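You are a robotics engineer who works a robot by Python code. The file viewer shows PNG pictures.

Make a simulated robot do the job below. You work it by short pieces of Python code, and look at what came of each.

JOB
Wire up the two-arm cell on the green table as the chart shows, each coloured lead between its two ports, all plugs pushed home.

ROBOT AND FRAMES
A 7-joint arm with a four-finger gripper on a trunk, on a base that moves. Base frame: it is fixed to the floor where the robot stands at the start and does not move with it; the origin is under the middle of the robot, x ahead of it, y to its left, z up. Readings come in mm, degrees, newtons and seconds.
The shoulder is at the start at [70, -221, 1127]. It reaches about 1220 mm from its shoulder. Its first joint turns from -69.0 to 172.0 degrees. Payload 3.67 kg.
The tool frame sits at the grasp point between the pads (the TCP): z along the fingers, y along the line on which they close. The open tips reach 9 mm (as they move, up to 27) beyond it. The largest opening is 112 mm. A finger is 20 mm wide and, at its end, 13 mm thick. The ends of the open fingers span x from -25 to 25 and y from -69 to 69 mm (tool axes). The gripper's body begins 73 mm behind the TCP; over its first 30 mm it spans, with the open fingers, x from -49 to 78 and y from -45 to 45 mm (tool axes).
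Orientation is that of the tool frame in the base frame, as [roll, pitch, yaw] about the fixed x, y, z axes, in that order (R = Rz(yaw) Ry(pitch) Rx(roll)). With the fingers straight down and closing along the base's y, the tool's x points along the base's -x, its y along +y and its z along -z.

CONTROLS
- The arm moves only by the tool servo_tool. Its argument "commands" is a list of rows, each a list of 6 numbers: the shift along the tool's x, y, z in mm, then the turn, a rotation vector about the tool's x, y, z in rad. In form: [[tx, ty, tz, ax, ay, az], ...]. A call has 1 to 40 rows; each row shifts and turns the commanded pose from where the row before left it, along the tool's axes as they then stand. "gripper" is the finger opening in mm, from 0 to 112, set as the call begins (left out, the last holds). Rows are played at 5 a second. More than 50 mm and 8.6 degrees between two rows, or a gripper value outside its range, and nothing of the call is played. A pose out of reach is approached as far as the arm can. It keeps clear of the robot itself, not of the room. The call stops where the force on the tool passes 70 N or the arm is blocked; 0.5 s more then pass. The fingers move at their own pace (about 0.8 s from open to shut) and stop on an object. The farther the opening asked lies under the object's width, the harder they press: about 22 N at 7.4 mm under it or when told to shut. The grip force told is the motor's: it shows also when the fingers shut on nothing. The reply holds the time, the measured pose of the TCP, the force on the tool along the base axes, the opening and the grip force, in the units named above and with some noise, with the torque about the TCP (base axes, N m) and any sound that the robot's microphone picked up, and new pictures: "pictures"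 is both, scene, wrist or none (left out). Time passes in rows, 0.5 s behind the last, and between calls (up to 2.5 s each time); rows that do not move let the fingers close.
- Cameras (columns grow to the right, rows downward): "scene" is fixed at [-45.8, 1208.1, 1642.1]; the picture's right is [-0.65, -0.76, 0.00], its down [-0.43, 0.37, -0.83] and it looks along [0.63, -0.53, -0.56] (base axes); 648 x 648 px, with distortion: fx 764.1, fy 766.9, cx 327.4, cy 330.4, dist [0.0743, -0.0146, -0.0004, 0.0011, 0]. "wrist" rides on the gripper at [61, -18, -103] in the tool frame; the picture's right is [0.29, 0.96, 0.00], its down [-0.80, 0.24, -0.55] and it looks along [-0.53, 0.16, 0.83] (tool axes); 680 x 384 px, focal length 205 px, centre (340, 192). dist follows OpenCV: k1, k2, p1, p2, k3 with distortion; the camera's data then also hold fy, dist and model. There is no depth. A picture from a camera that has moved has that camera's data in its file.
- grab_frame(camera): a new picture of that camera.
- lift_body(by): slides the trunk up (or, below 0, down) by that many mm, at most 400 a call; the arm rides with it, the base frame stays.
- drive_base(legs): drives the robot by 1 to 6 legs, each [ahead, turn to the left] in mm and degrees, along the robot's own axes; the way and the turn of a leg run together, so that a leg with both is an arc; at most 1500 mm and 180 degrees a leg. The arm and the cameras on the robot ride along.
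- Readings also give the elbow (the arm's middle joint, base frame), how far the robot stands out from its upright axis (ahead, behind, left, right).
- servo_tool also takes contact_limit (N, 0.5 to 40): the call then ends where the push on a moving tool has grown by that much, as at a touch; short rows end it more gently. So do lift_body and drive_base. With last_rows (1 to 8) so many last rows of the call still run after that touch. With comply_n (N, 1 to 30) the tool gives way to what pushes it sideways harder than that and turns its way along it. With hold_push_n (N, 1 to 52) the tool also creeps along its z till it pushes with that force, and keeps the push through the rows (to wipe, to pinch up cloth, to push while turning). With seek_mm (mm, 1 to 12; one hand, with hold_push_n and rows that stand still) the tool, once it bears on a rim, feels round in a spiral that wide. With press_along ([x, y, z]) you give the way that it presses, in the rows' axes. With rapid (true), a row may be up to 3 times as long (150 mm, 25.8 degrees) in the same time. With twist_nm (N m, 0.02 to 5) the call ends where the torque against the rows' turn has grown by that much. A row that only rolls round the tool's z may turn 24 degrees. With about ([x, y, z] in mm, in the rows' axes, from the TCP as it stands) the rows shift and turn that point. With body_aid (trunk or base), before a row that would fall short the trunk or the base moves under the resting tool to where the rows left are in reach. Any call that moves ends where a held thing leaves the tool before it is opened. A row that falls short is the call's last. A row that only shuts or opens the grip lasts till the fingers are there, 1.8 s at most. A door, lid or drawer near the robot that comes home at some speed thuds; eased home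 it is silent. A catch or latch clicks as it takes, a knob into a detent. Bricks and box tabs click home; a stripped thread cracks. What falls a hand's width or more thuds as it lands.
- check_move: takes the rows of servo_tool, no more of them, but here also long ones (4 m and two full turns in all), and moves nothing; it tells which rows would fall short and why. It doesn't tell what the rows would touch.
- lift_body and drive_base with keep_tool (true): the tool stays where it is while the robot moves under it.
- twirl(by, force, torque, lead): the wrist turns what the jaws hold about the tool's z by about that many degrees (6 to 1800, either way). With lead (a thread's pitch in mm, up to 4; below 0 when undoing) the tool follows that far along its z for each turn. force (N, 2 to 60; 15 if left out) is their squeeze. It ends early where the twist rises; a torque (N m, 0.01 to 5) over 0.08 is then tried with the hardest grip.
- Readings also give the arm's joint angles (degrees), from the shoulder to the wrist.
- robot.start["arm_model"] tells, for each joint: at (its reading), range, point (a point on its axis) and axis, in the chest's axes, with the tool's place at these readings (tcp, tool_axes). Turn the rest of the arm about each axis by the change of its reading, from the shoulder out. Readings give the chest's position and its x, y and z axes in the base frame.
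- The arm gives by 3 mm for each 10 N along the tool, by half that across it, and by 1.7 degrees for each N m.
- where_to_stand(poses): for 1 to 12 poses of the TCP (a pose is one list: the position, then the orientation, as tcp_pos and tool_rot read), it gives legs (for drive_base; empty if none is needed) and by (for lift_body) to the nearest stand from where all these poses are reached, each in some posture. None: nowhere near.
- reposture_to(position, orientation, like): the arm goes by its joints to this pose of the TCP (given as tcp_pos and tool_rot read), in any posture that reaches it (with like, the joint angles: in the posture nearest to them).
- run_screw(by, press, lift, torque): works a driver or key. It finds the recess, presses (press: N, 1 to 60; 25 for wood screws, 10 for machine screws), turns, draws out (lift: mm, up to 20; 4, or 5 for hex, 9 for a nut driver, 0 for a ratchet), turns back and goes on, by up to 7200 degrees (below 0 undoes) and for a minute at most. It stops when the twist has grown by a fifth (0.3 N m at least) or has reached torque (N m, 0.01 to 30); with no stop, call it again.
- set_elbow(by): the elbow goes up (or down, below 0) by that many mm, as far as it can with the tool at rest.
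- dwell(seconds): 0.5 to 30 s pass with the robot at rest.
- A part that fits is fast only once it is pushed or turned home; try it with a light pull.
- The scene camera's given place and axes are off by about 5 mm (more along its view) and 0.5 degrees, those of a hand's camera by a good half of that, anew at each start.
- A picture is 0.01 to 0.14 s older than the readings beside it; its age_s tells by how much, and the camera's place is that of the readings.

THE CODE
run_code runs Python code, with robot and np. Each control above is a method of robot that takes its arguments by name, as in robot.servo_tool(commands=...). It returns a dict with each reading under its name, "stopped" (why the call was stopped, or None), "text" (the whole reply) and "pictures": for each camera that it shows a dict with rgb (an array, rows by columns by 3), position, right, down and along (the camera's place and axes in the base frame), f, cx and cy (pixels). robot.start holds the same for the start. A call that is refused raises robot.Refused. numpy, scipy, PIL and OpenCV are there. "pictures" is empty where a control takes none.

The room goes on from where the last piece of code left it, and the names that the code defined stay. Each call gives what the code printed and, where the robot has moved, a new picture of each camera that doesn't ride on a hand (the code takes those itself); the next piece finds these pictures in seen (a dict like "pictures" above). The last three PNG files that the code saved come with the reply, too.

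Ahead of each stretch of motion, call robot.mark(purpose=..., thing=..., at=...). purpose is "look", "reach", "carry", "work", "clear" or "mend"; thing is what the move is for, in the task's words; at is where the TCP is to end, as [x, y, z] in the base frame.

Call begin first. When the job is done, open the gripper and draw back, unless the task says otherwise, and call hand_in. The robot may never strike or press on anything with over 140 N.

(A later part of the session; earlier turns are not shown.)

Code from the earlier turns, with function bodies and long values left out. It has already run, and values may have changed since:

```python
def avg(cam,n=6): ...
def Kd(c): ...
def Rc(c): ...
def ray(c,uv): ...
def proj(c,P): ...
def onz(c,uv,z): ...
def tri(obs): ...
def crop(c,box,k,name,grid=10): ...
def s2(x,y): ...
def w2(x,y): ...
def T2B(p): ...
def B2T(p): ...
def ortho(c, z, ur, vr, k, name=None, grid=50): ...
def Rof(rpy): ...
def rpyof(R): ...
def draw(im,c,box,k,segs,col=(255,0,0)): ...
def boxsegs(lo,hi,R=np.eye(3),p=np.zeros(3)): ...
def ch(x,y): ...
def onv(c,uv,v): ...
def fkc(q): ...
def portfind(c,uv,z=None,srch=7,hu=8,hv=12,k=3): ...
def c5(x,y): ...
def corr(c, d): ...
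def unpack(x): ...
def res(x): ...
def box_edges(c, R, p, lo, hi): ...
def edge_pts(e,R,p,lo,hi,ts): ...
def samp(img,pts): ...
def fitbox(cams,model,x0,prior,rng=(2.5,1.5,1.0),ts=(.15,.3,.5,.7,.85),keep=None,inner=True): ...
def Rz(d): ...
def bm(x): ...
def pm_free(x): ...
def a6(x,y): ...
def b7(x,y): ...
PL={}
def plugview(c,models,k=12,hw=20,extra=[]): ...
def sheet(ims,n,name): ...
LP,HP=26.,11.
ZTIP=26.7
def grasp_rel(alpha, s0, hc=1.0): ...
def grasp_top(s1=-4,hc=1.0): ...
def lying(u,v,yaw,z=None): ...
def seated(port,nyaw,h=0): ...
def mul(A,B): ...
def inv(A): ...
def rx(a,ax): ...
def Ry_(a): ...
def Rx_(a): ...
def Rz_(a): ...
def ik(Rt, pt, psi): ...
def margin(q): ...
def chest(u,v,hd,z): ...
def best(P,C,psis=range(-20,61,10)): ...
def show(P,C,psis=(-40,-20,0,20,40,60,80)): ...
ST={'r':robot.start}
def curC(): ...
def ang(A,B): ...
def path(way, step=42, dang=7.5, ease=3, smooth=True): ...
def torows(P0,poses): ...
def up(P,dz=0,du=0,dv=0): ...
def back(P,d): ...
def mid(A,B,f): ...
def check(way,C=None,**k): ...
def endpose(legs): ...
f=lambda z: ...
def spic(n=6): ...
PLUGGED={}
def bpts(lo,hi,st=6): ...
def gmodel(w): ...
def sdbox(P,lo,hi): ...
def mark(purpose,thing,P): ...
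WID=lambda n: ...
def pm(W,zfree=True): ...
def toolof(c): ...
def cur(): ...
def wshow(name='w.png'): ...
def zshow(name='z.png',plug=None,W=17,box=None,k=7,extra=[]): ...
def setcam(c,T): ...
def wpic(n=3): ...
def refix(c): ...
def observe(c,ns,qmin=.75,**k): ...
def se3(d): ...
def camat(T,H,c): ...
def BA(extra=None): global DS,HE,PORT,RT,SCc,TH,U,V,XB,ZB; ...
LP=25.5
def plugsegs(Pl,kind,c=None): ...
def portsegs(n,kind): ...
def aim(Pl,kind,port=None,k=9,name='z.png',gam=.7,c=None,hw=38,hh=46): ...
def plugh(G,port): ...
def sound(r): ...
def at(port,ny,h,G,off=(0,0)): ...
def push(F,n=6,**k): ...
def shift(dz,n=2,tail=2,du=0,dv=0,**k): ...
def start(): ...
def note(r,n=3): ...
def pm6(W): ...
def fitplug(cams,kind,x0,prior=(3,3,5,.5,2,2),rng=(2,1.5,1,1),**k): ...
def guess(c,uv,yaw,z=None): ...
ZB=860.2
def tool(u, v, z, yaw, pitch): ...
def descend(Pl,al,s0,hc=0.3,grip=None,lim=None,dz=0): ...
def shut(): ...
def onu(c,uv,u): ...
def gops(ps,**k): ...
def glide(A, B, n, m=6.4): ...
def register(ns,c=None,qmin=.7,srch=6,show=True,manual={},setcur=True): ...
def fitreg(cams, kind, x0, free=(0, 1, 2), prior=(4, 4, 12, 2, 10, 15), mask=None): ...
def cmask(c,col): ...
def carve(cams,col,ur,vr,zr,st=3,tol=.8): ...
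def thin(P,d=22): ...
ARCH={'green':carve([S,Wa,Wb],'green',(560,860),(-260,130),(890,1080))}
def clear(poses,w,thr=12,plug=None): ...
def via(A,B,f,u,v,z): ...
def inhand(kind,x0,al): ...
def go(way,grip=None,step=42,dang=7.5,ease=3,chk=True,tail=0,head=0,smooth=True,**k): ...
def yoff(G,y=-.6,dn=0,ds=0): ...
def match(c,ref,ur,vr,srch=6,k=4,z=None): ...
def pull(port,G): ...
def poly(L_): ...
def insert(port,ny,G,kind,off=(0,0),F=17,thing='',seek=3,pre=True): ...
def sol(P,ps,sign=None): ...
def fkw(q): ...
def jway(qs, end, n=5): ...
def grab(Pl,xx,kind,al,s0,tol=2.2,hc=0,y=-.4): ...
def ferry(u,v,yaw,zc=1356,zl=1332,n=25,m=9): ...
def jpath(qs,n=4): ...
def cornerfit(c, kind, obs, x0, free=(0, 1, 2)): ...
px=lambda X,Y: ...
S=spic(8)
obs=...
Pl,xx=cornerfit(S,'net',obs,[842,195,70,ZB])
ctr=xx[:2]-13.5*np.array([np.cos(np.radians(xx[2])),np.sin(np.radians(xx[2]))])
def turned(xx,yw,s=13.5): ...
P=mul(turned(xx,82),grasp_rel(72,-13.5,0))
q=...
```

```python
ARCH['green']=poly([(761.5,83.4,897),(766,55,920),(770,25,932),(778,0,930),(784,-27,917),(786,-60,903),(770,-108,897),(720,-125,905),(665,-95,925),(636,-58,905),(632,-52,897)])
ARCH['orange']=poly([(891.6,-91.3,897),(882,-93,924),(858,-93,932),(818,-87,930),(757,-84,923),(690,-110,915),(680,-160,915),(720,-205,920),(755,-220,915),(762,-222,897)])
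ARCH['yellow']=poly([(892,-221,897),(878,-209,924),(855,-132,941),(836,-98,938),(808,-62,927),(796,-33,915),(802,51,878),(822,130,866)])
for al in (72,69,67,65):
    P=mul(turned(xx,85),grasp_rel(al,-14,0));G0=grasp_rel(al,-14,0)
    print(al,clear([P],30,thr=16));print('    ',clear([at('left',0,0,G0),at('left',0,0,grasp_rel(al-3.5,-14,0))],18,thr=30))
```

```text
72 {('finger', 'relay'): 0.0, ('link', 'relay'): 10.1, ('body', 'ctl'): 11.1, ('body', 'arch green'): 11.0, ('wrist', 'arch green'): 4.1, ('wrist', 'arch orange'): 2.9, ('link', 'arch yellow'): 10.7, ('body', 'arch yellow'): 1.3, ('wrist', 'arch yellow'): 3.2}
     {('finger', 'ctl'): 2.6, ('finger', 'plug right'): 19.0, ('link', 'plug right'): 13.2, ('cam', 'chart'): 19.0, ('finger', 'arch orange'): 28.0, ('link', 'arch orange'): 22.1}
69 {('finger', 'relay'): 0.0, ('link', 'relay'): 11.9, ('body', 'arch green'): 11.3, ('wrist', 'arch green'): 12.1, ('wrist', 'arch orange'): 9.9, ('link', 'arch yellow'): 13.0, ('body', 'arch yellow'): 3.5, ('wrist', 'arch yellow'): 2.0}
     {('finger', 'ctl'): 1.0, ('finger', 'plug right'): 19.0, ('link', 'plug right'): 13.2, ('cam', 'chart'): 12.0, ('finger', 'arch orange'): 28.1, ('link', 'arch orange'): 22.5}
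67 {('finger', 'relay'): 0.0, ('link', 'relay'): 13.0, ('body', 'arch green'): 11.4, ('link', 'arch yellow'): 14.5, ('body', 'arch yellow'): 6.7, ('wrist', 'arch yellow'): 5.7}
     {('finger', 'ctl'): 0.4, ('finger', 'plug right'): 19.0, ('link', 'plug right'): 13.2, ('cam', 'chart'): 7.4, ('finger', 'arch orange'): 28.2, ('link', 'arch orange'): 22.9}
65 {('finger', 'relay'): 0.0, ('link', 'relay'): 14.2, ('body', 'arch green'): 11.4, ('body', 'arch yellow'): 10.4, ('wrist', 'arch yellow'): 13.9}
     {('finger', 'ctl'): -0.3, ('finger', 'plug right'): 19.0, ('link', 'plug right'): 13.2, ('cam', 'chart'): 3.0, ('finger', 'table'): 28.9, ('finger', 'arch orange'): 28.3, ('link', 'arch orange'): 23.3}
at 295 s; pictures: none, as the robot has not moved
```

```python
Pp=mul(turned(xx,85),grasp_rel(68,-15,0));pre=back(up(Pp,40),6);A=cur()
W_=[up(A,32,3),up(A,95,0,5),via(A,pre,.35,895,-85,1035),via(A,pre,.78,862,75,1015),via(A,pre,.98,840,148,962),pre]
ps=path([A]+W_,42,7.5);print(len(ps),clear(path([A]+W_,15,4)[4:],28,thr=30));t=robot.check_move(commands=torows(A,ps))['text'];print(t)
if t.startswith('every'):
    mark('reach','second plug of the yellow lead',Pp)
    r=go(W_,grip=28,head=2,tail=2)
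    if r: aim(lying(*xx[:4]),'net',k=7);wshow()
```

```text
21 {('finger', 'plug Lnet'): 29.7, ('body', 'arch green'): 23.6, ('finger', 'arch red'): 14.5, ('finger', 'arch yellow'): 15.5}
every row is in reach
t 300.6 tcpT [836.68 158.99 936.6 ] F [ 0.33 -0.31 -0.7 ] M [-0.02  0.01  0.  ] open 27.9 gf 0.1 q [ 70  64  91  94 154  46 -91] stop None ['mean force: [0.25, -0.17, -0.2]']
   rows 25 err [2.34 1.05 0.97] [ 0.22 -0.4   0.36] chest [-52.3, 345.2, 1247.9]
at 301 s; pictures: scene, z.png, w.png
```

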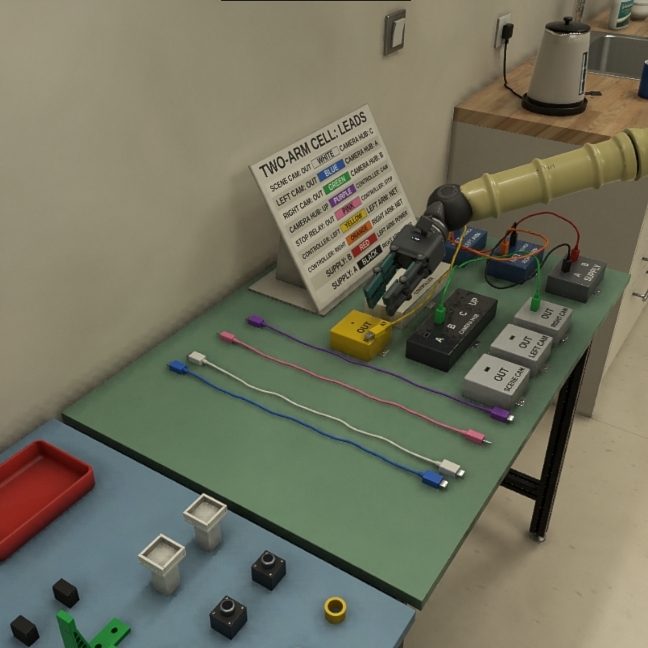

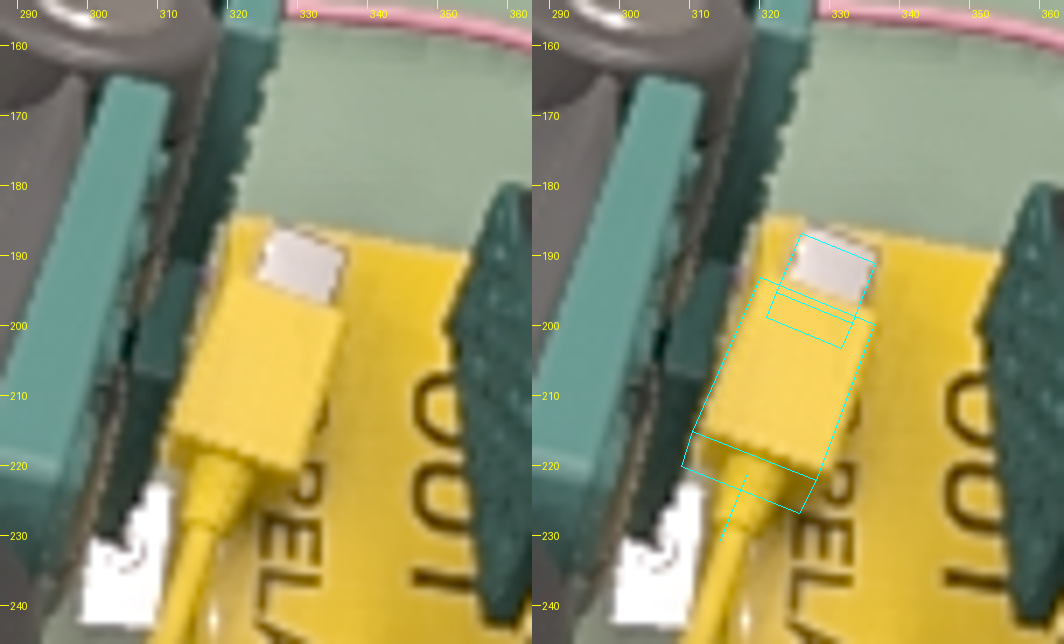

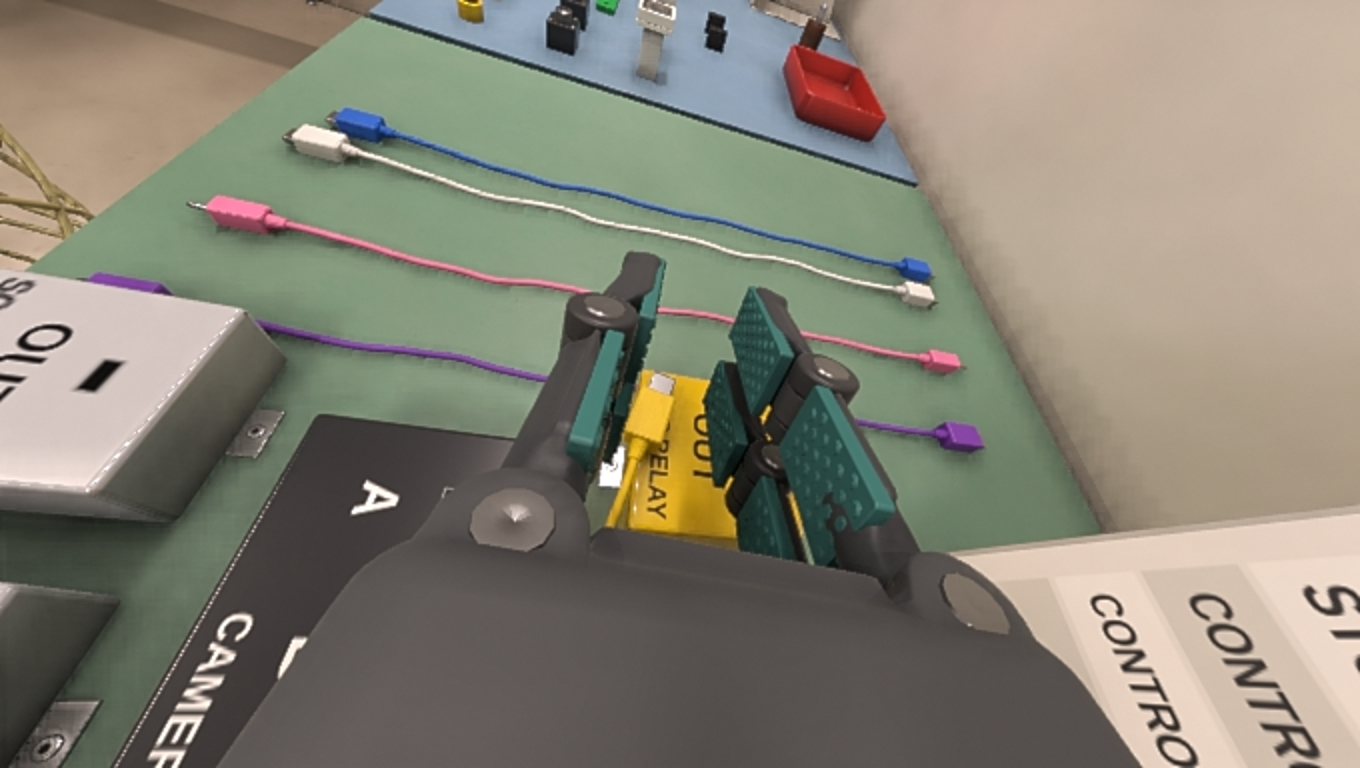

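```python
box=aim(lying(*xx[:4]),'net',k=7);px=lambda X,Y:(box[0]+X/7-.5,box[1]+Y/7-.5)
obs=[((0,8.2,5.2),px(237,277)),((0,-8.2,5.2),px(343,315)),((-LP,8.2,5.2),px(174,431)),((-LP,-8.2,5.2),px(296,470))]
Pl,xx=cornerfit(ST['W'],'net',obs,xx[:4])
Pl=turned(xx,84,15);print(clear([mul(Pl,grasp_rel(68,-15,0))],28,thr=16))
descend(Pl,68,-15,0.2)
aim(lying(*xx[:4]),'net',k=7)
```

```text
cornerfit [840.42 194.6   77.18 860.2    0.     0.  ] [-0.4 -0.4  0.3  0.   0.2 -0.2 -0.   0.4  0.   0.1  0.1]
{('finger', 'relay'): 0.0, ('link', 'relay'): 12.4, ('body', 'plug B'): 15.3, ('body', 'arch green'): 9.5, ('wrist', 'arch green'): 13.0, ('wrist', 'arch orange'): 13.8, ('link', 'arch yellow'): 13.6, ('body', 'arch yellow'): 5.8, ('wrist', 'arch yellow'): 1.2}
t 302.3 tcpT [836.4 166.8 894.5] F [-0.31 -0.33  0.6 ] M [-0.01  0.    0.  ] open 27.9 gf 0.1 q [ 62  62  98  92 151  45 -91] stop None ['mean force: [-0.09, -0.06, 0.05]']
   rows 8 err [0.91 2.13 0.92] [0.15 0.   0.02] chest [-53.7, 345.2, 1244.5]
at 302 s; pictures: scene, z.png
```

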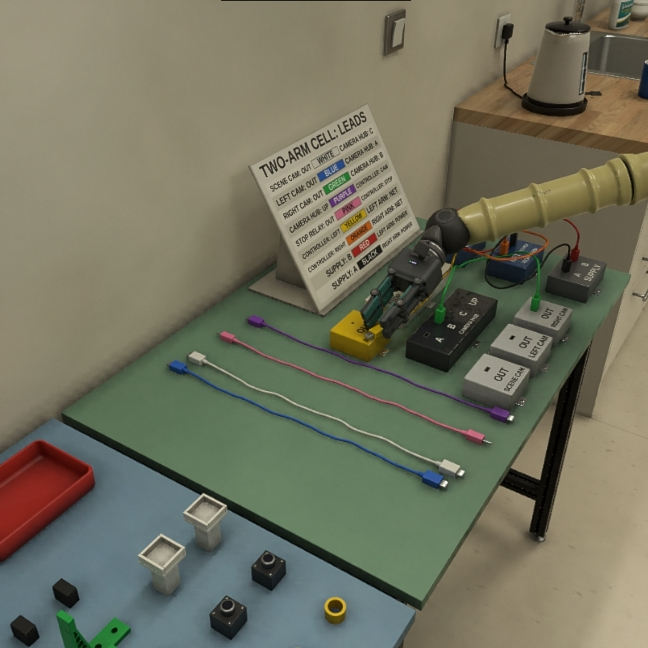

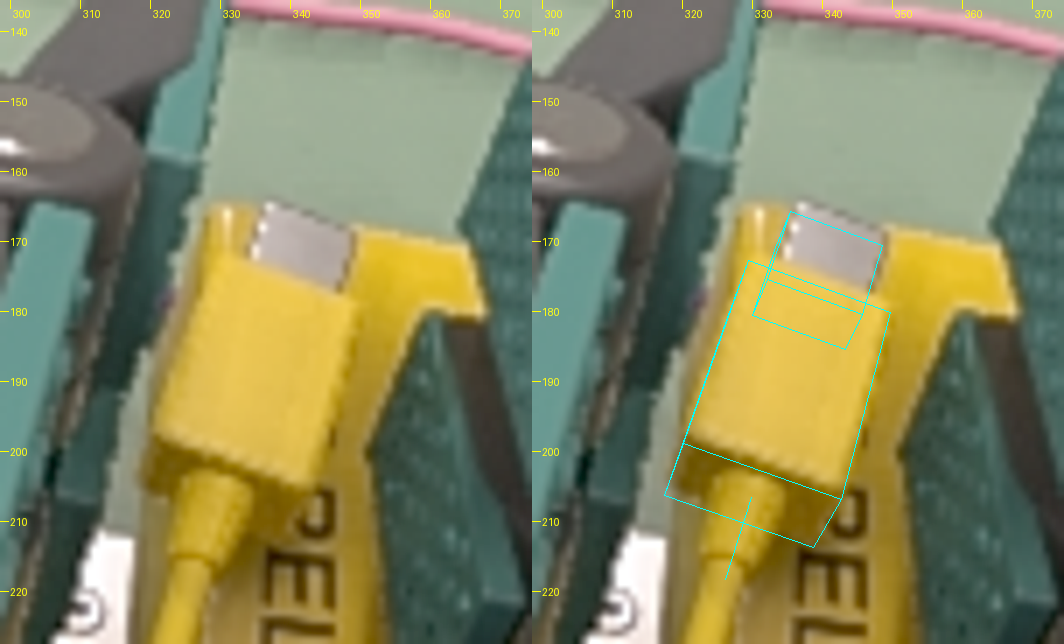

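```python
box=aim(lying(*xx[:4]),'net',k=7);px=lambda X,Y:(box[0]+X/7-.5,box[1]+Y/7-.5)
obs=[((0,8.2,5.2),px(216,252)),((0,-8.2,5.2),px(356,301)),((-LP,8.2,5.2),px(153,435)),((-LP,-8.2,5.2),px(312,490))]
Pl,xx=cornerfit(ST['W'],'net',obs,xx[:4])
Gm=mul(inv(Pl),cur());c_=Gm[1]+Gm[0]@[-25,0,ZTIP];print(c_)
G=grasp_rel(68,c_[0],c_[2]+HP/2)
print(clear([at('left',0,0,G)],18,thr=25))
if c_[0]<-13.3:
    shut();G=yoff(G,.2);aim(mul(cur(),inv(G)),'net',k=7)
```

```text
cornerfit [840.27 196.06  77.98 860.2    0.     0.  ] [ 0.1  0.2 -0.2  0.2  0.5  0.1 -0.5 -0.4 -0.   0.1  0. ]
[-14.13  -0.61  -4.38]
{('finger', 'ctl'): 2.9, ('finger', 'plug right'): 19.0, ('link', 'plug right'): 13.5, ('cam', 'chart'): 16.9, ('link', 'arch orange'): 23.2}
t 303.1 tcpT [835.99 165.77 893.8 ] F [-0.21 -0.35  0.5 ] M [-0.    0.03  0.01] open 18.2 gf 21.6 q [ 62  62  98  92 151  45 -91] stop None ['mean force: [0.07, -0.43, 0.63]']
at 303 s; pictures: scene, z.png
```

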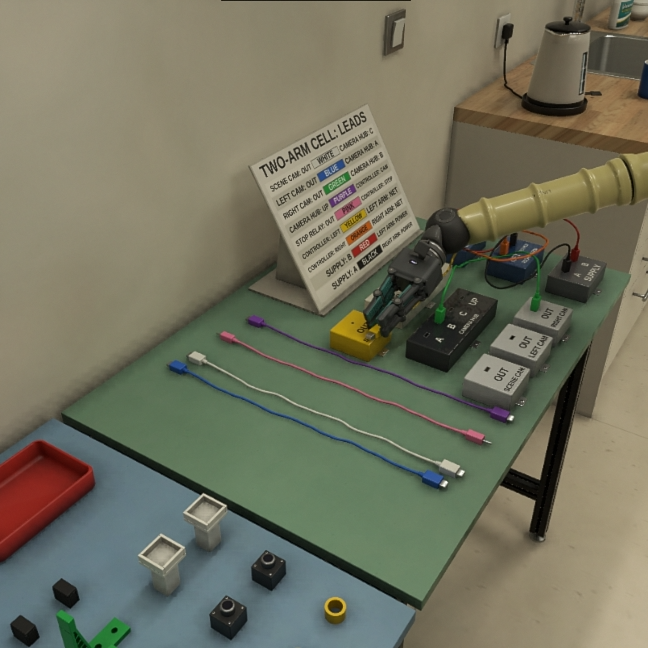

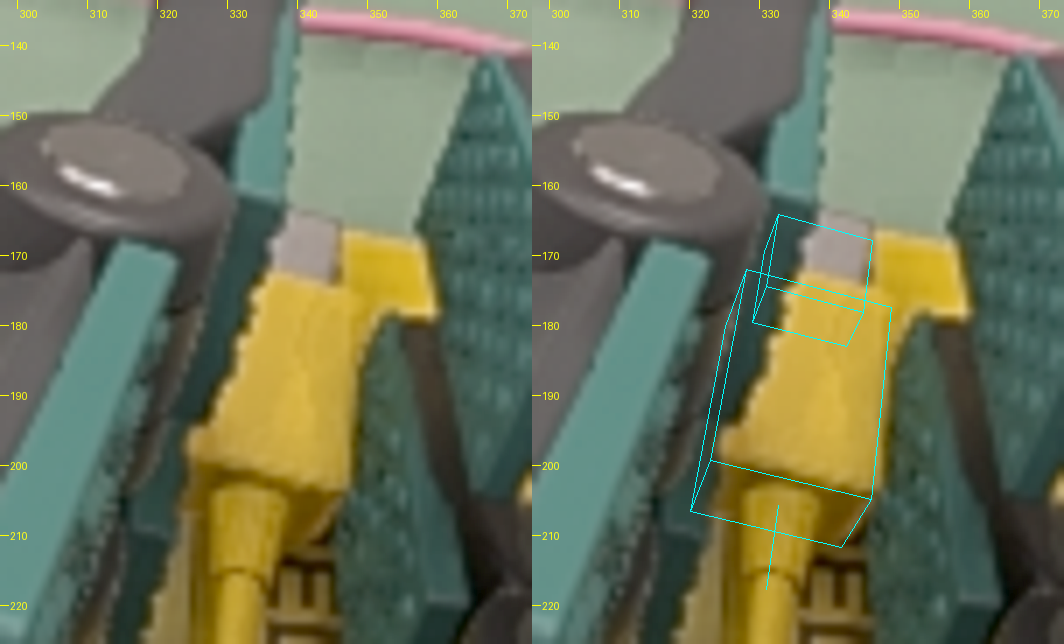

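```python
G=yoff(G,.2,0,.9)
A=start();B=at('left',0,20,G);print(B2T(B[1]))
W_=[up(A,22,2,-6),via(A,B,.2,850,115,985),via(A,B,.62,885,15,1070),via(A,B,.95,905,-58,1075),up(B,60,-6,-5),B]
print(clear(path([A]+W_,15,4)[2:],18,thr=25,plug=G))
mark('carry','yellow lead plug to CONTROLLER LEFT',at('left',0,1,G))
r=go(W_,tail=3,step=36)
if r:
    wshow();c=register(['stop','cam','relay'],srch=4);aim(mul(cur(),inv(G)),'net','left',k=7)
```

```text
[920.28 -40.93 910.62]
{('finger', 'plug right'): 18.8, ('finger', 'ctl'): 22.2, ('body', 'arch green'): 18.9}
t 308.4 tcpT [921.51 -41.38 910.8 ] F [0.33 0.42 0.  ] M [0.02 0.03 0.01] open 18.2 gf 21.4 q [ 95  45  64  63 112  92  19] stop None ['mean force: [-0.06, -0.05, -0.56]']
   rows 26 err [ 1.23 -0.45  0.18] [ 0.11  0.1  -0.23] chest [-52.4, 345.1, 1248.7]
   stop [ 2.45 -0.36] 0.99 
   cam [2.65 0.07] 0.91 
   relay [ 2.5 -0.9] 0.98 
   correction [-1.86 -0.14  0.63  0.    0.02 -0.02] res [-0.1 -0.1  0.1  0.2  0.   0. ]
at 308 s; pictures: scene, w.png, reg.png, z.png
```

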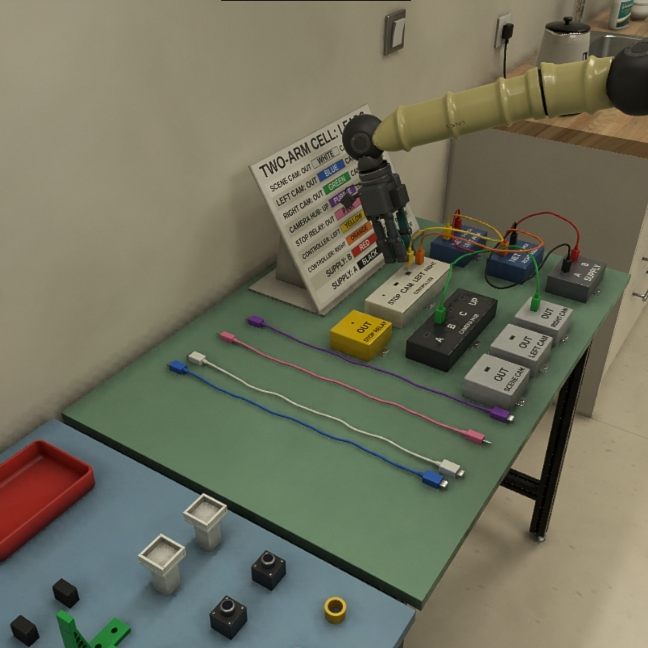

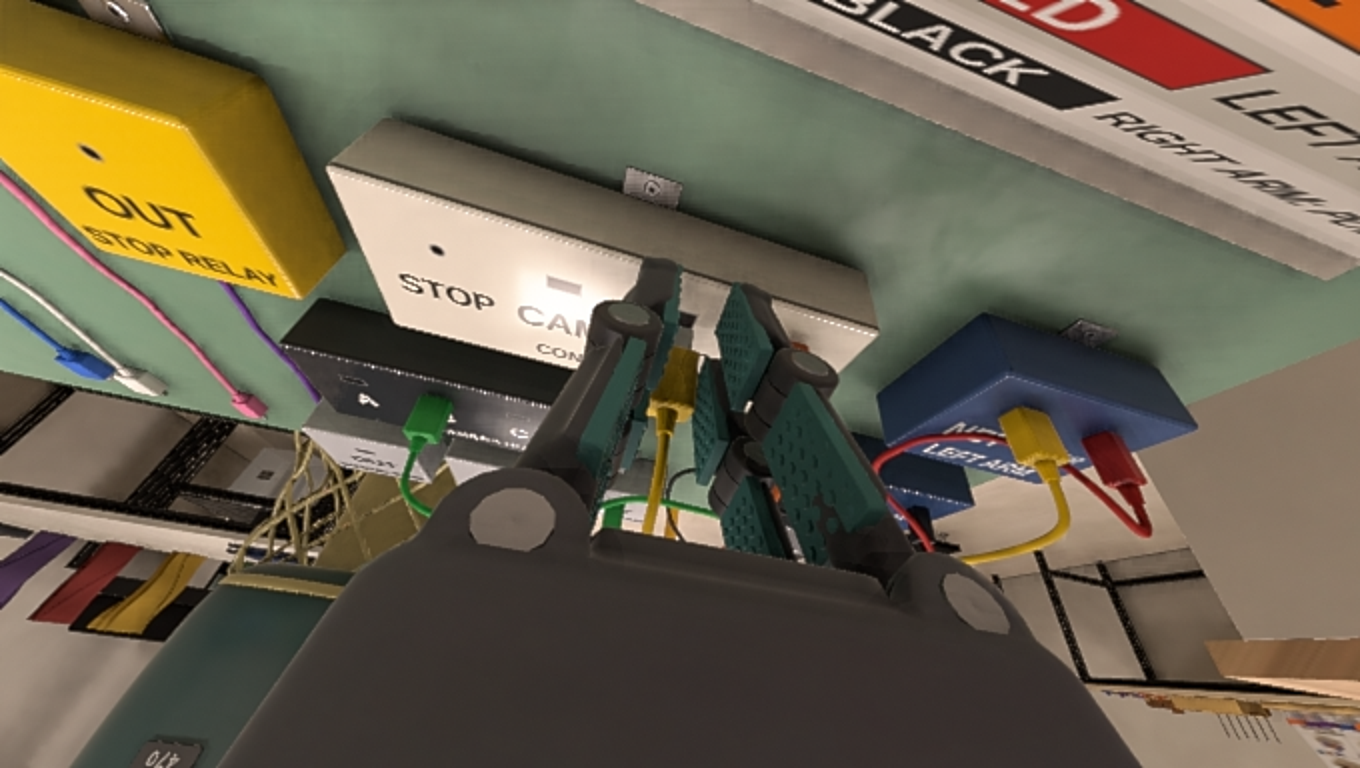

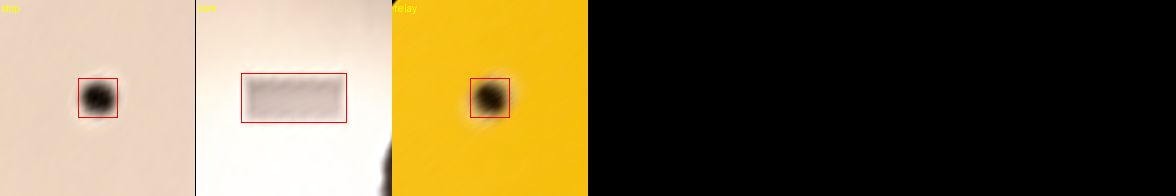

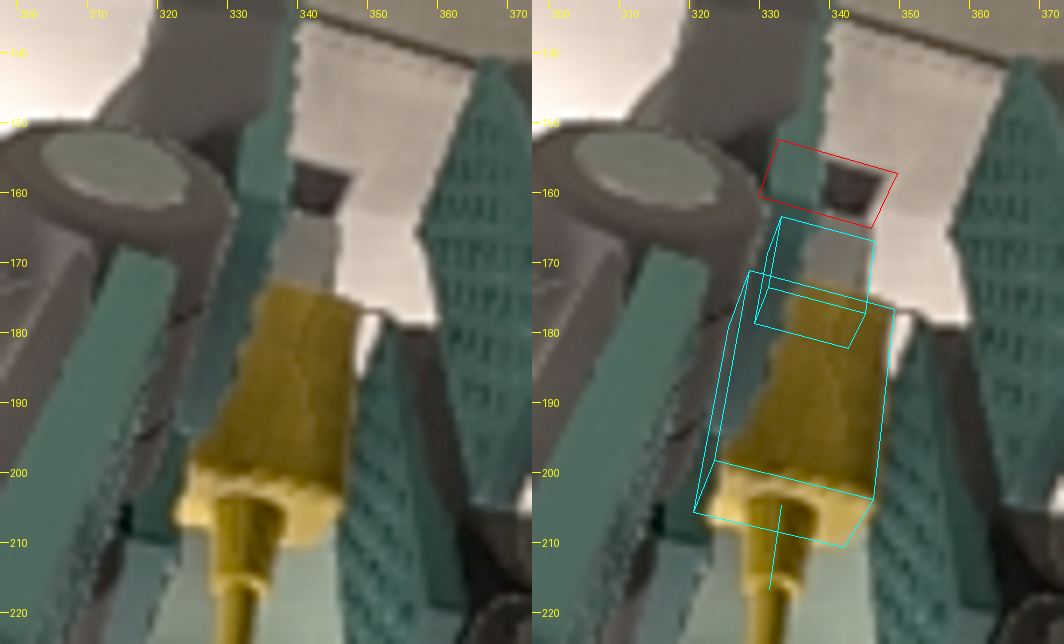

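```python
ok=insert('left',0,G,'net',off=(.2,0),thing='yellow lead plug into CONTROLLER LEFT')
aim(mul(cur(),inv(G)),'net','left',k=7)
S=spic(8);crop(S,(360,180,600,360),5,'s.png')
```

```text
t 309.4 tcpT [920.22 -39.75 906.1 ] F [-0.66 -0.12 -1.  ] M [ 0.    0.04 -0.03] open 18.2 gf 21.9 q [ 94  44  64  63 111  92  20] stop None []
   rows 2 err [-0.26  1.18  0.98] [-0.23  0.3   0.42] chest [-52.4, 345.2, 1248.7]
t 313.0 tcpT [922.48 -40.21 888.8 ] F [-2.08 -0.32  2.  ] M [-0.01  0.06  0.02] open 18.2 gf 22.1 q [ 92  42  64  59 112  94  18] stop stopped in row 3: it sank and bears again, or is held from two sides; the commanded pose is now the measured one ['mean force: [0.81, -0.95, 6.5]', 'the tool went since the first touch: [0.7, 0.3, -12.5]', 'heard: snap', 'stopped in row 3: it sank and bears again, or is held from two sides; the commanded pose is now the measured one']
   plug face rel. port [ 0.71 -0.01 -0.31]
t 313.8 tcpT [922.45 -40.31 888.9 ] F [-3.92  1.9  -4.6 ] M [ 0.07 -0.05 -0.01] open 18.2 gf 21.8 q [ 92  43  64  60 112  94  18] stop None ['mean force: [-3.92, 0.15, -4.14]']
   plug face rel. port [ 0.78  0.02 -0.32]
HOME
at 314 s; pictures: scene, z.png, s.png
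```

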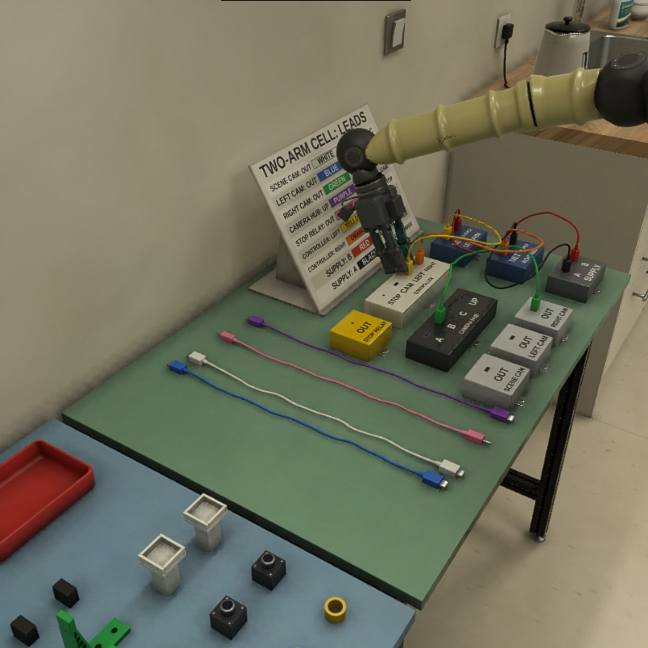

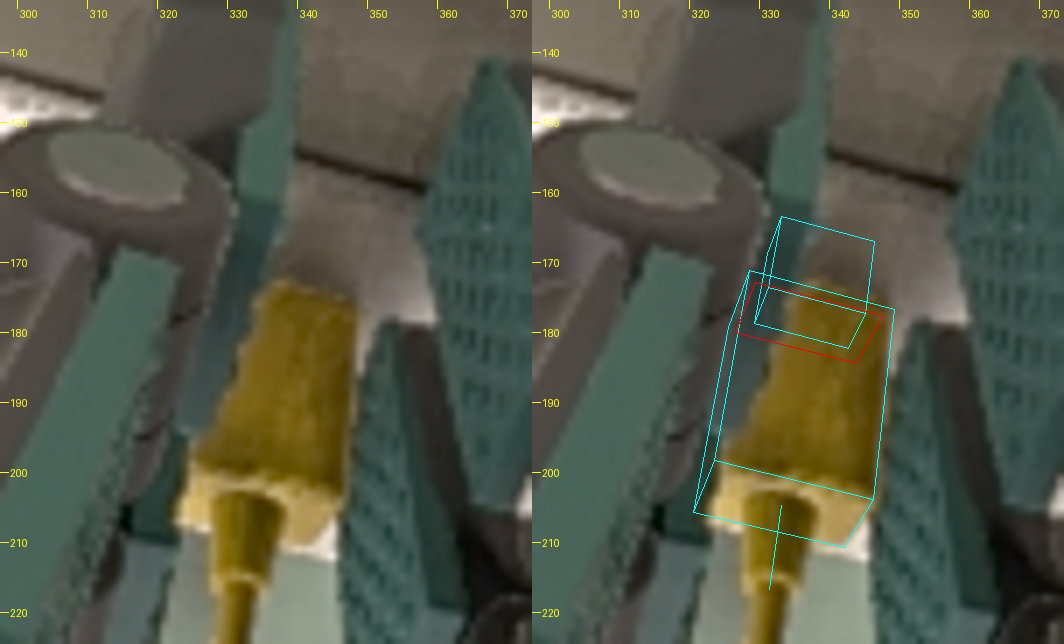

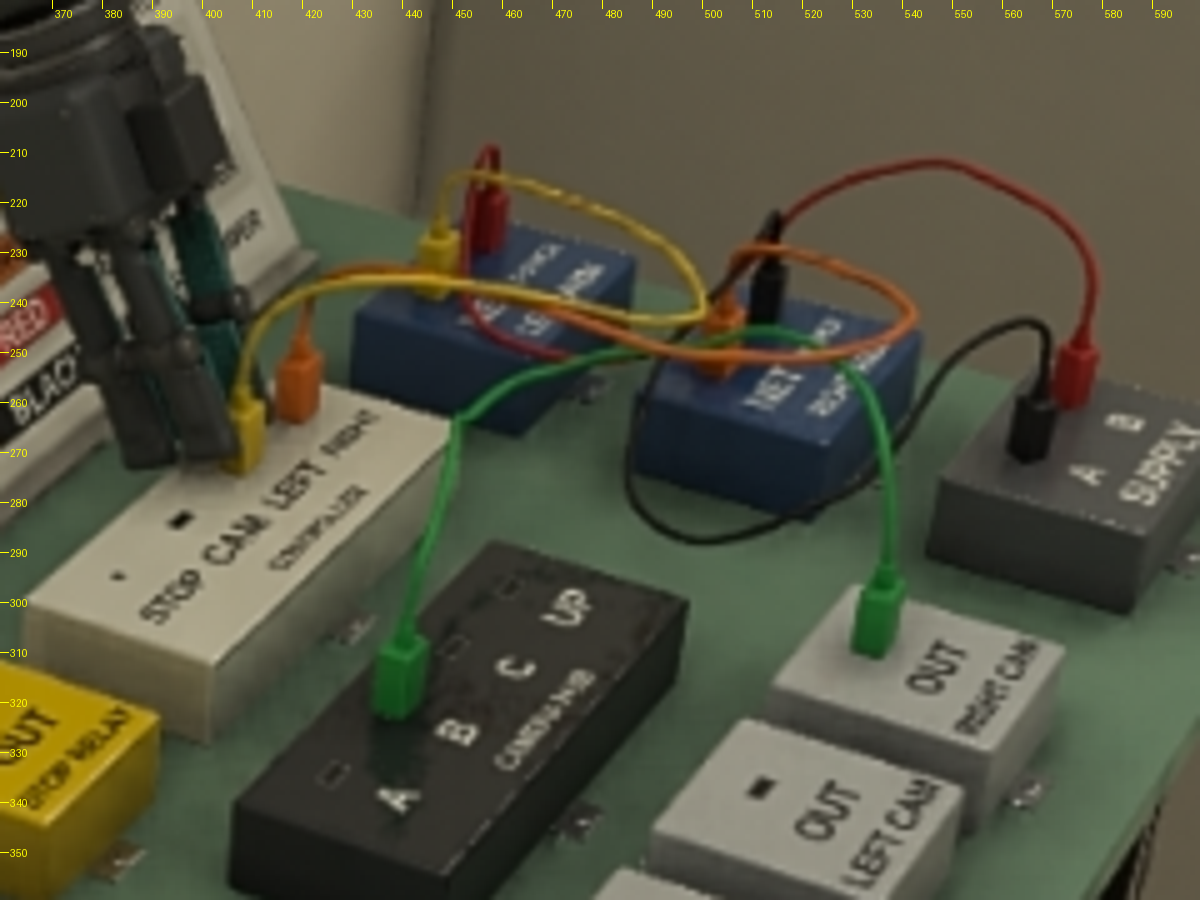

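```python
PLUGGED['left']='yellow'
for col in ('yellow','orange','green'):
    A_=carve([S,ST['W']],col,(600,920),(-240,130),(865,1030),st=2.5,tol=.6);t=thin(A_,18);print(col,t[np.argsort(t[:,1])].round().astype(int).tolist())
G0=grasp_rel(72,-15,0)
def opts(Q):
    for s in (1,-1):
        print('    ',s,[(ps,)+tuple(q.round().astype(int)[3:].tolist()) for ps in (-45,-20,5,30,55,80) if (q:=sol(Q,ps,s)) is not None and margin(q).min()>0])
for p_ in ('scene','lcam','A','C','UP','cam','stop','relay'):
    for ny in (0,180):
        print(p_,ny,clear([at(p_,ny,0,G0)],18,thr=12));opts(at(p_,ny,5,G0))
for k_ in ('white_n','white_f','blue_n','blue_f','pink_n','pink_f','purple_f'):
    Q=mul(lying(*PL[k_][:3]),G0);print(k_);opts(Q)
wshow()
```

```text
yellow [[895, -235, 874], [857, -228, 918], [900, -228, 877], [891, -224, 871], [894, -220, 883], [895, -219, 898], [901, -208, 870], [902, -196, 877], [909, -191, 874], [916, -178, 878], [890, -48, 928], [896, -46, 875], [893, -43, 889], [888, -42, 877]]
orange [[880, -224, 869]]
green [[669, -146, 881], [661, -140, 878], [653, -120, 876], [646, -100, 874], [790, -98, 906], [797, -83, 908], [640, -80, 873], [800, -66, 908], [637, -58, 869], [640, -51, 870], [802, -50, 909], [631, -49, 870], [799, -36, 906], [761, 73, 922], [773, 75, 867], [769, 80, 880], [761, 80, 914], [761, 81, 872], [761, 83, 897], [769, 88, 872], [753, 91, 879], [762, 93, 869]]
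scene 0 {('finger', 'scene'): 5.2}
     1 [(-20, 114, -146, 40, -26), (30, 114, 136, 44, 41), (55, 114, 114, 62, 56), (80, 114, 100, 83, 63)]
     -1 [(-20, 114, 34, -40, 154), (5, 114, -7, -35, -171), (30, 114, -44, -44, -139), (55, 114, -66, -62, -124), (80, 114, -80, -83, -117)]
scene 180 {('finger', 'scene'): -0.5}
     1 [(-20, 139, -33, 27, 47), (5, 139, 15, 23, -12), (30, 139, 46, 36, -55), (55, 139, 55, 55, -77), (80, 139, 55, 74, -92)]
     -1 [(-20, 139, 147, -27, -133), (30, 139, -134, -36, 125), (55, 139, -125, -55, 103), (80, 139, -125, -74, 88)]
lcam 0 {('finger', 'lcam'): 5.3}
     1 [(-20, 114, -151, 39, -32), (30, 114, 133, 46, 33), (55, 114, 112, 65, 47), (80, 114, 98, 86, 52)]
     -1 [(-20, 114, 29, -39, 148), (30, 114, -47, -46, -147), (55, 114, -68, -65, -133), (80, 114, -82, -86, -128)]
lcam 180 {('finger', 'lcam'): -0.5}
     1 [(-20, 138, -41, 30, 40), (5, 138, 2, 21, -15), (30, 138, 43, 31, -67), (55, 138, 55, 49, -92), (80, 138, 56, 69, -108)]
     -1 [(-20, 138, 139, -30, -140), (30, 138, -137, -31, 113), (55, 138, -125, -49, 88), (80, 138, -124, -69, 72)]
A 0 {('finger', 'hub'): 5.4, ('finger', 'arch yellow'): 10.6}
     1 [(-20, 95, -154, 51, -20), (30, 95, 143, 55, 28), (55, 95, 120, 69, 42), (80, 95, 102, 87, 49)]
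     -1 [(-20, 95, 26, -51, 160), (30, 95, -37, -55, -152), (55, 95, -60, -69, -138), (80, 95, -78, -87, -131)]
A 180 {('finger', 'hub'): -0.5}
     1 [(-20, 123, -61, 19, 71), (5, 123, 28, 9, -31), (30, 123, 66, 27, -81), (55, 123, 67, 48, -96), (80, 123, 63, 69, -107)]
     -1 [(-20, 123, 119, -19, -109), (5, 123, -152, -9, 149), (30, 123, -114, -27, 99), (55, 123, -113, -48, 84), (80, 123, -117, -69, 73)]
C 0 {('finger', 'hub'): 5.5, ('finger', 'arch green'): 6.6, ('link', 'arch green'): 1.8, ('finger', 'arch yellow'): 1.2, ('link', 'arch yellow'): 2.0}
     1 [(-45, 94, -130, 62, -43), (-20, 94, -157, 50, -25), (30, 94, 140, 56, 21), (55, 94, 118, 71, 35), (80, 94, 100, 89, 41)]
     -1 [(-45, 94, 50, -62, 137), (-20, 94, 23, -50, 155), (30, 94, -40, -56, -159), (55, 94, -62, -71, -145), (80, 94, -80, -89, -139)]
C 180 {('finger', 'hub'): -0.5, ('finger', 'arch green'): 11.8, ('link', 'arch green'): 8.1}
     1 [(-45, 121, -69, 43, 82), (-20, 121, -67, 22, 67), (5, 121, 9, 7, -21), (30, 121, 68, 24, -93), (55, 121, 69, 45, -107), (80, 121, 64, 66, -118)]
     -1 [(-45, 121, 111, -43, -98), (-20, 121, 113, -22, -113), (30, 121, -112, -24, 87), (55, 121, -111, -45, 73), (80, 121, -116, -66, 62)]
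UP 0 {('finger', 'hub'): 5.5, ('finger', 'arch green'): 5.2, ('link', 'arch green'): 1.7, ('finger', 'arch yellow'): 1.3, ('link', 'arch yellow'): 2.0}
     1 [(-45, 92, -132, 61, -46), (-20, 92, -159, 51, -27), (30, 92, 139, 57, 18), (55, 92, 117, 72, 31), (80, 92, 99, 90, 36)]
     -1 [(-45, 92, 48, -61, 134), (-20, 92, 21, -51, 153), (30, 92, -41, -57, -162), (55, 92, -63, -72, -149), (80, 92, -81, -90, -144)]
UP 180 {('finger', 'hub'): -0.5}
     1 [(-45, 120, -71, 44, 79), (-20, 120, -71, 23, 66), (5, 120, -6, 5, -12), (30, 120, 71, 22, -101), (55, 120, 71, 43, -114), (80, 120, 66, 64, -124)]
     -1 [(-45, 120, 109, -44, -101), (-20, 120, 109, -23, -114), (30, 120, -109, -22, 79), (55, 120, -109, -43, 66), (80, 120, -114, -64, 56)]
cam 0 {('finger', 'ctl'): 5.4}
     1 [(-45, 69, -136, 72, -33), (-20, 69, -161, 64, -19), (30, 69, 145, 68, 12), (55, 69, 122, 79, 22), (80, 69, 101, 93, 27)]
     -1 [(-45, 69, 44, -72, 147), (-20, 69, 19, -64, 161), (30, 69, -35, -68, -168), (55, 69, -58, -79, -158), (80, 69, -79, -93, -153)]
cam 180 {('finger', 'ctl'): -0.5}
     1 [(-45, 103, -85, 41, 100), (-20, 103, -102, 21, 103), (30, 103, 99, 23, -126), (55, 103, 84, 43, -125), (80, 103, 72, 63, -130)]
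     -1 [(-45, 103, 95, -41, -80), (-20, 103, 78, -21, -77), (5, 103, -10, -7, -3), (30, 103, -81, -23, 54), (55, 103, -96, -43, 55), (80, 103, -108, -63, 50)]
stop 0 {('finger', 'ctl'): 5.4}
     1 [(-45, 70, -134, 72, -30), (-20, 70, -160, 64, -17), (30, 70, 146, 68, 15), (55, 70, 123, 78, 25), (80, 70, 102, 92, 31)]
     -1 [(-45, 70, 46, -72, 150), (-20, 70, 20, -64, 163), (30, 70, -34, -68, -165), (55, 70, -57, -78, -155), (80, 70, -78, -92, -149)]
stop 180 {('finger', 'ctl'): -0.5}
     1 [(-45, 104, -84, 40, 104), (-20, 104, -101, 20, 106), (5, 104, 157, 6, -166), (30, 104, 96, 24, -118), (55, 104, 82, 44, -119), (80, 104, 71, 64, -125)]
     -1 [(-45, 104, 96, -40, -76), (-20, 104, 79, -20, -74), (5, 104, -23, -6, 14), (30, 104, -84, -24, 62), (55, 104, -98, -44, 61), (80, 104, -109, -64, 55)]
relay 0 {('finger', 'relay'): 5.4}
     1 [(-45, 70, -132, 73, -24), (-20, 70, -157, 64, -11), (30, 70, 148, 67, 21), (55, 70, 125, 77, 33), (80, 70, 104, 91, 39)]
     -1 [(-45, 70, 48, -73, 156), (-20, 70, 23, -64, 169), (30, 70, -32, -67, -159), (55, 70, -55, -77, -147), (80, 70, -76, -91, -141)]
relay 180 {('finger', 'relay'): -0.5}
     1 [(-20, 104, -103, 17, 118), (5, 104, 133, 8, -132), (30, 104, 92, 27, -106), (55, 104, 80, 47, -108), (80, 104, 69, 67, -114)]
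     -1 [(-20, 104, 77, -17, -62), (5, 104, -47, -8, 48), (30, 104, -88, -27, 74), (55, 104, -100, -47, 72), (80, 104, -111, -67, 66)]
white_n
     1 [(55, 82, 160, 94, -135), (80, 82, 144, 102, -120)]
     -1 [(5, 82, 15, -93, 11), (30, 82, -3, -91, 28), (55, 82, -20, -94, 45), (80, 82, -36, -102, 60)]
white_f
     1 [(5, 77, 28, 49, 163), (30, 77, 20, 56, 144), (55, 77, 11, 60, 126), (80, 77, 0, 62, 108)]
     -1 [(5, 77, -152, -49, -17), (30, 77, -160, -56, -36)]
blue_n
     1 [(5, 78, -163, 95, -168), (55, 78, 161, 96, -136), (80, 78, 144, 103, -121)]
     -1 [(5, 78, 17, -95, 12), (30, 78, -1, -93, 28), (55, 78, -19, -96, 44), (80, 78, -36, -103, 59)]
blue_f
     1 [(5, 73, 27, 47, 162), (30, 73, 19, 53, 144), (55, 73, 10, 57, 125), (80, 73, 0, 58, 107)]
     -1 [(5, 73, -153, -47, -18), (30, 73, -161, -53, -36)]
pink_n
     1 [(-20, 87, -154, 96, 171), (55, 87, 155, 95, -137), (80, 87, 140, 105, -122)]
     -1 [(-20, 87, 26, -96, -9), (5, 87, 9, -90, 8), (30, 87, -8, -90, 26), (55, 87, -25, -95, 43), (80, 87, -40, -105, 58)]
pink_f
     1 [(-20, 82, 20, 45, -170), (5, 82, 17, 51, 169), (30, 82, 11, 55, 148), (55, 82, 4, 57, 128), (80, 82, -4, 57, 107)]
     -1 [(-20, 82, -160, -45, 10), (5, 82, -163, -51, -11)]
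purple_f
     1 [(-20, 86, 15, 49, -167), (5, 86, 11, 53, 171), (30, 86, 6, 56, 150), (55, 86, 0, 57, 128), (80, 86, -6, 56, 107)]
     -1 []
at 314 s; pictures: w.png
```

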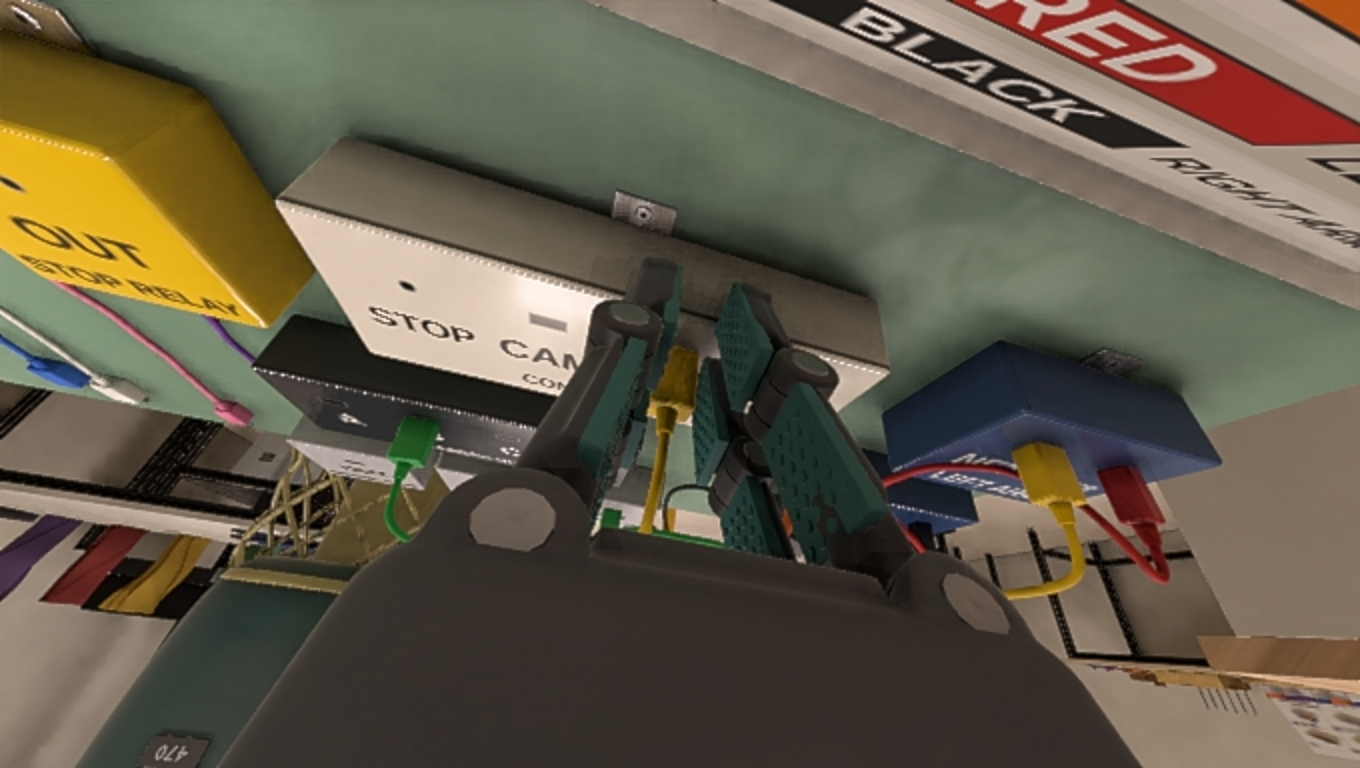

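```python
ARCH['yellow']=poly([(891.5,-41,897),(885,-45,925),(850,-48,937),(790,-60,935),(745,-100,930),(740,-150,928),(790,-205,925),(857,-228,918),(885,-222,915),(892,-221,897)])
G=grasp_rel(72,-13.5,0);Pl=lying(*(PL['white_f'][:3]+[2,1,0]));P=mul(Pl,G);pre=up(P,40,-8);A=cur()
W_=[up(A,30,0),up(A,75,-4,8),via(A,pre,.25,920,100,1025),via(A,pre,.62,985,265,1000),via(A,pre,.93,1048,362,932),pre]
print(clear(path([A]+W_,15,4)[1:],26,thr=35))
mark('reach','white lead',P)
r=go(W_,grip=25,head=2,tail=2,step=42)
if r:
    Pl,xx=fitreg([ST['W']],'usb',np.r_[PL['white_f'][:3]+[2,1,0]]);aim(Pl,'usb',k=7);wshow()
```

```text
{('finger', 'ctl'): 15.7, ('finger', 'plug right'): 15.5, ('finger', 'plug left'): 3.3, ('link', 'plug right'): 24.4, ('link', 'plug left'): 22.9, ('cam', 'chart'): 17.2, ('finger', 'arch orange'): 24.6, ('link', 'arch orange'): 26.6, ('finger', 'arch yellow'): 8.9, ('link', 'arch yellow'): 19.1}
t 319.6 tcpT [1062.33  377.98  894.4 ] F [ 0.72 -0.74 -0.4 ] M [-0.01  0.01  0.01] open 25.2 gf 0.0 q [ 86  21  62  80   8  62 115] stop None ['mean force: [-0.05, 0.36, -0.1]']
   rows 22 err [-0.14 -2.29  0.97] [-0.02 -0.4  -0.06] chest [-52.4, 346.1, 1251.0]
   fit [1103.66  375.92   -2.07  821.4     0.      0.  ] 0.45
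at 320 s; pictures: scene, z.png, w.png
```

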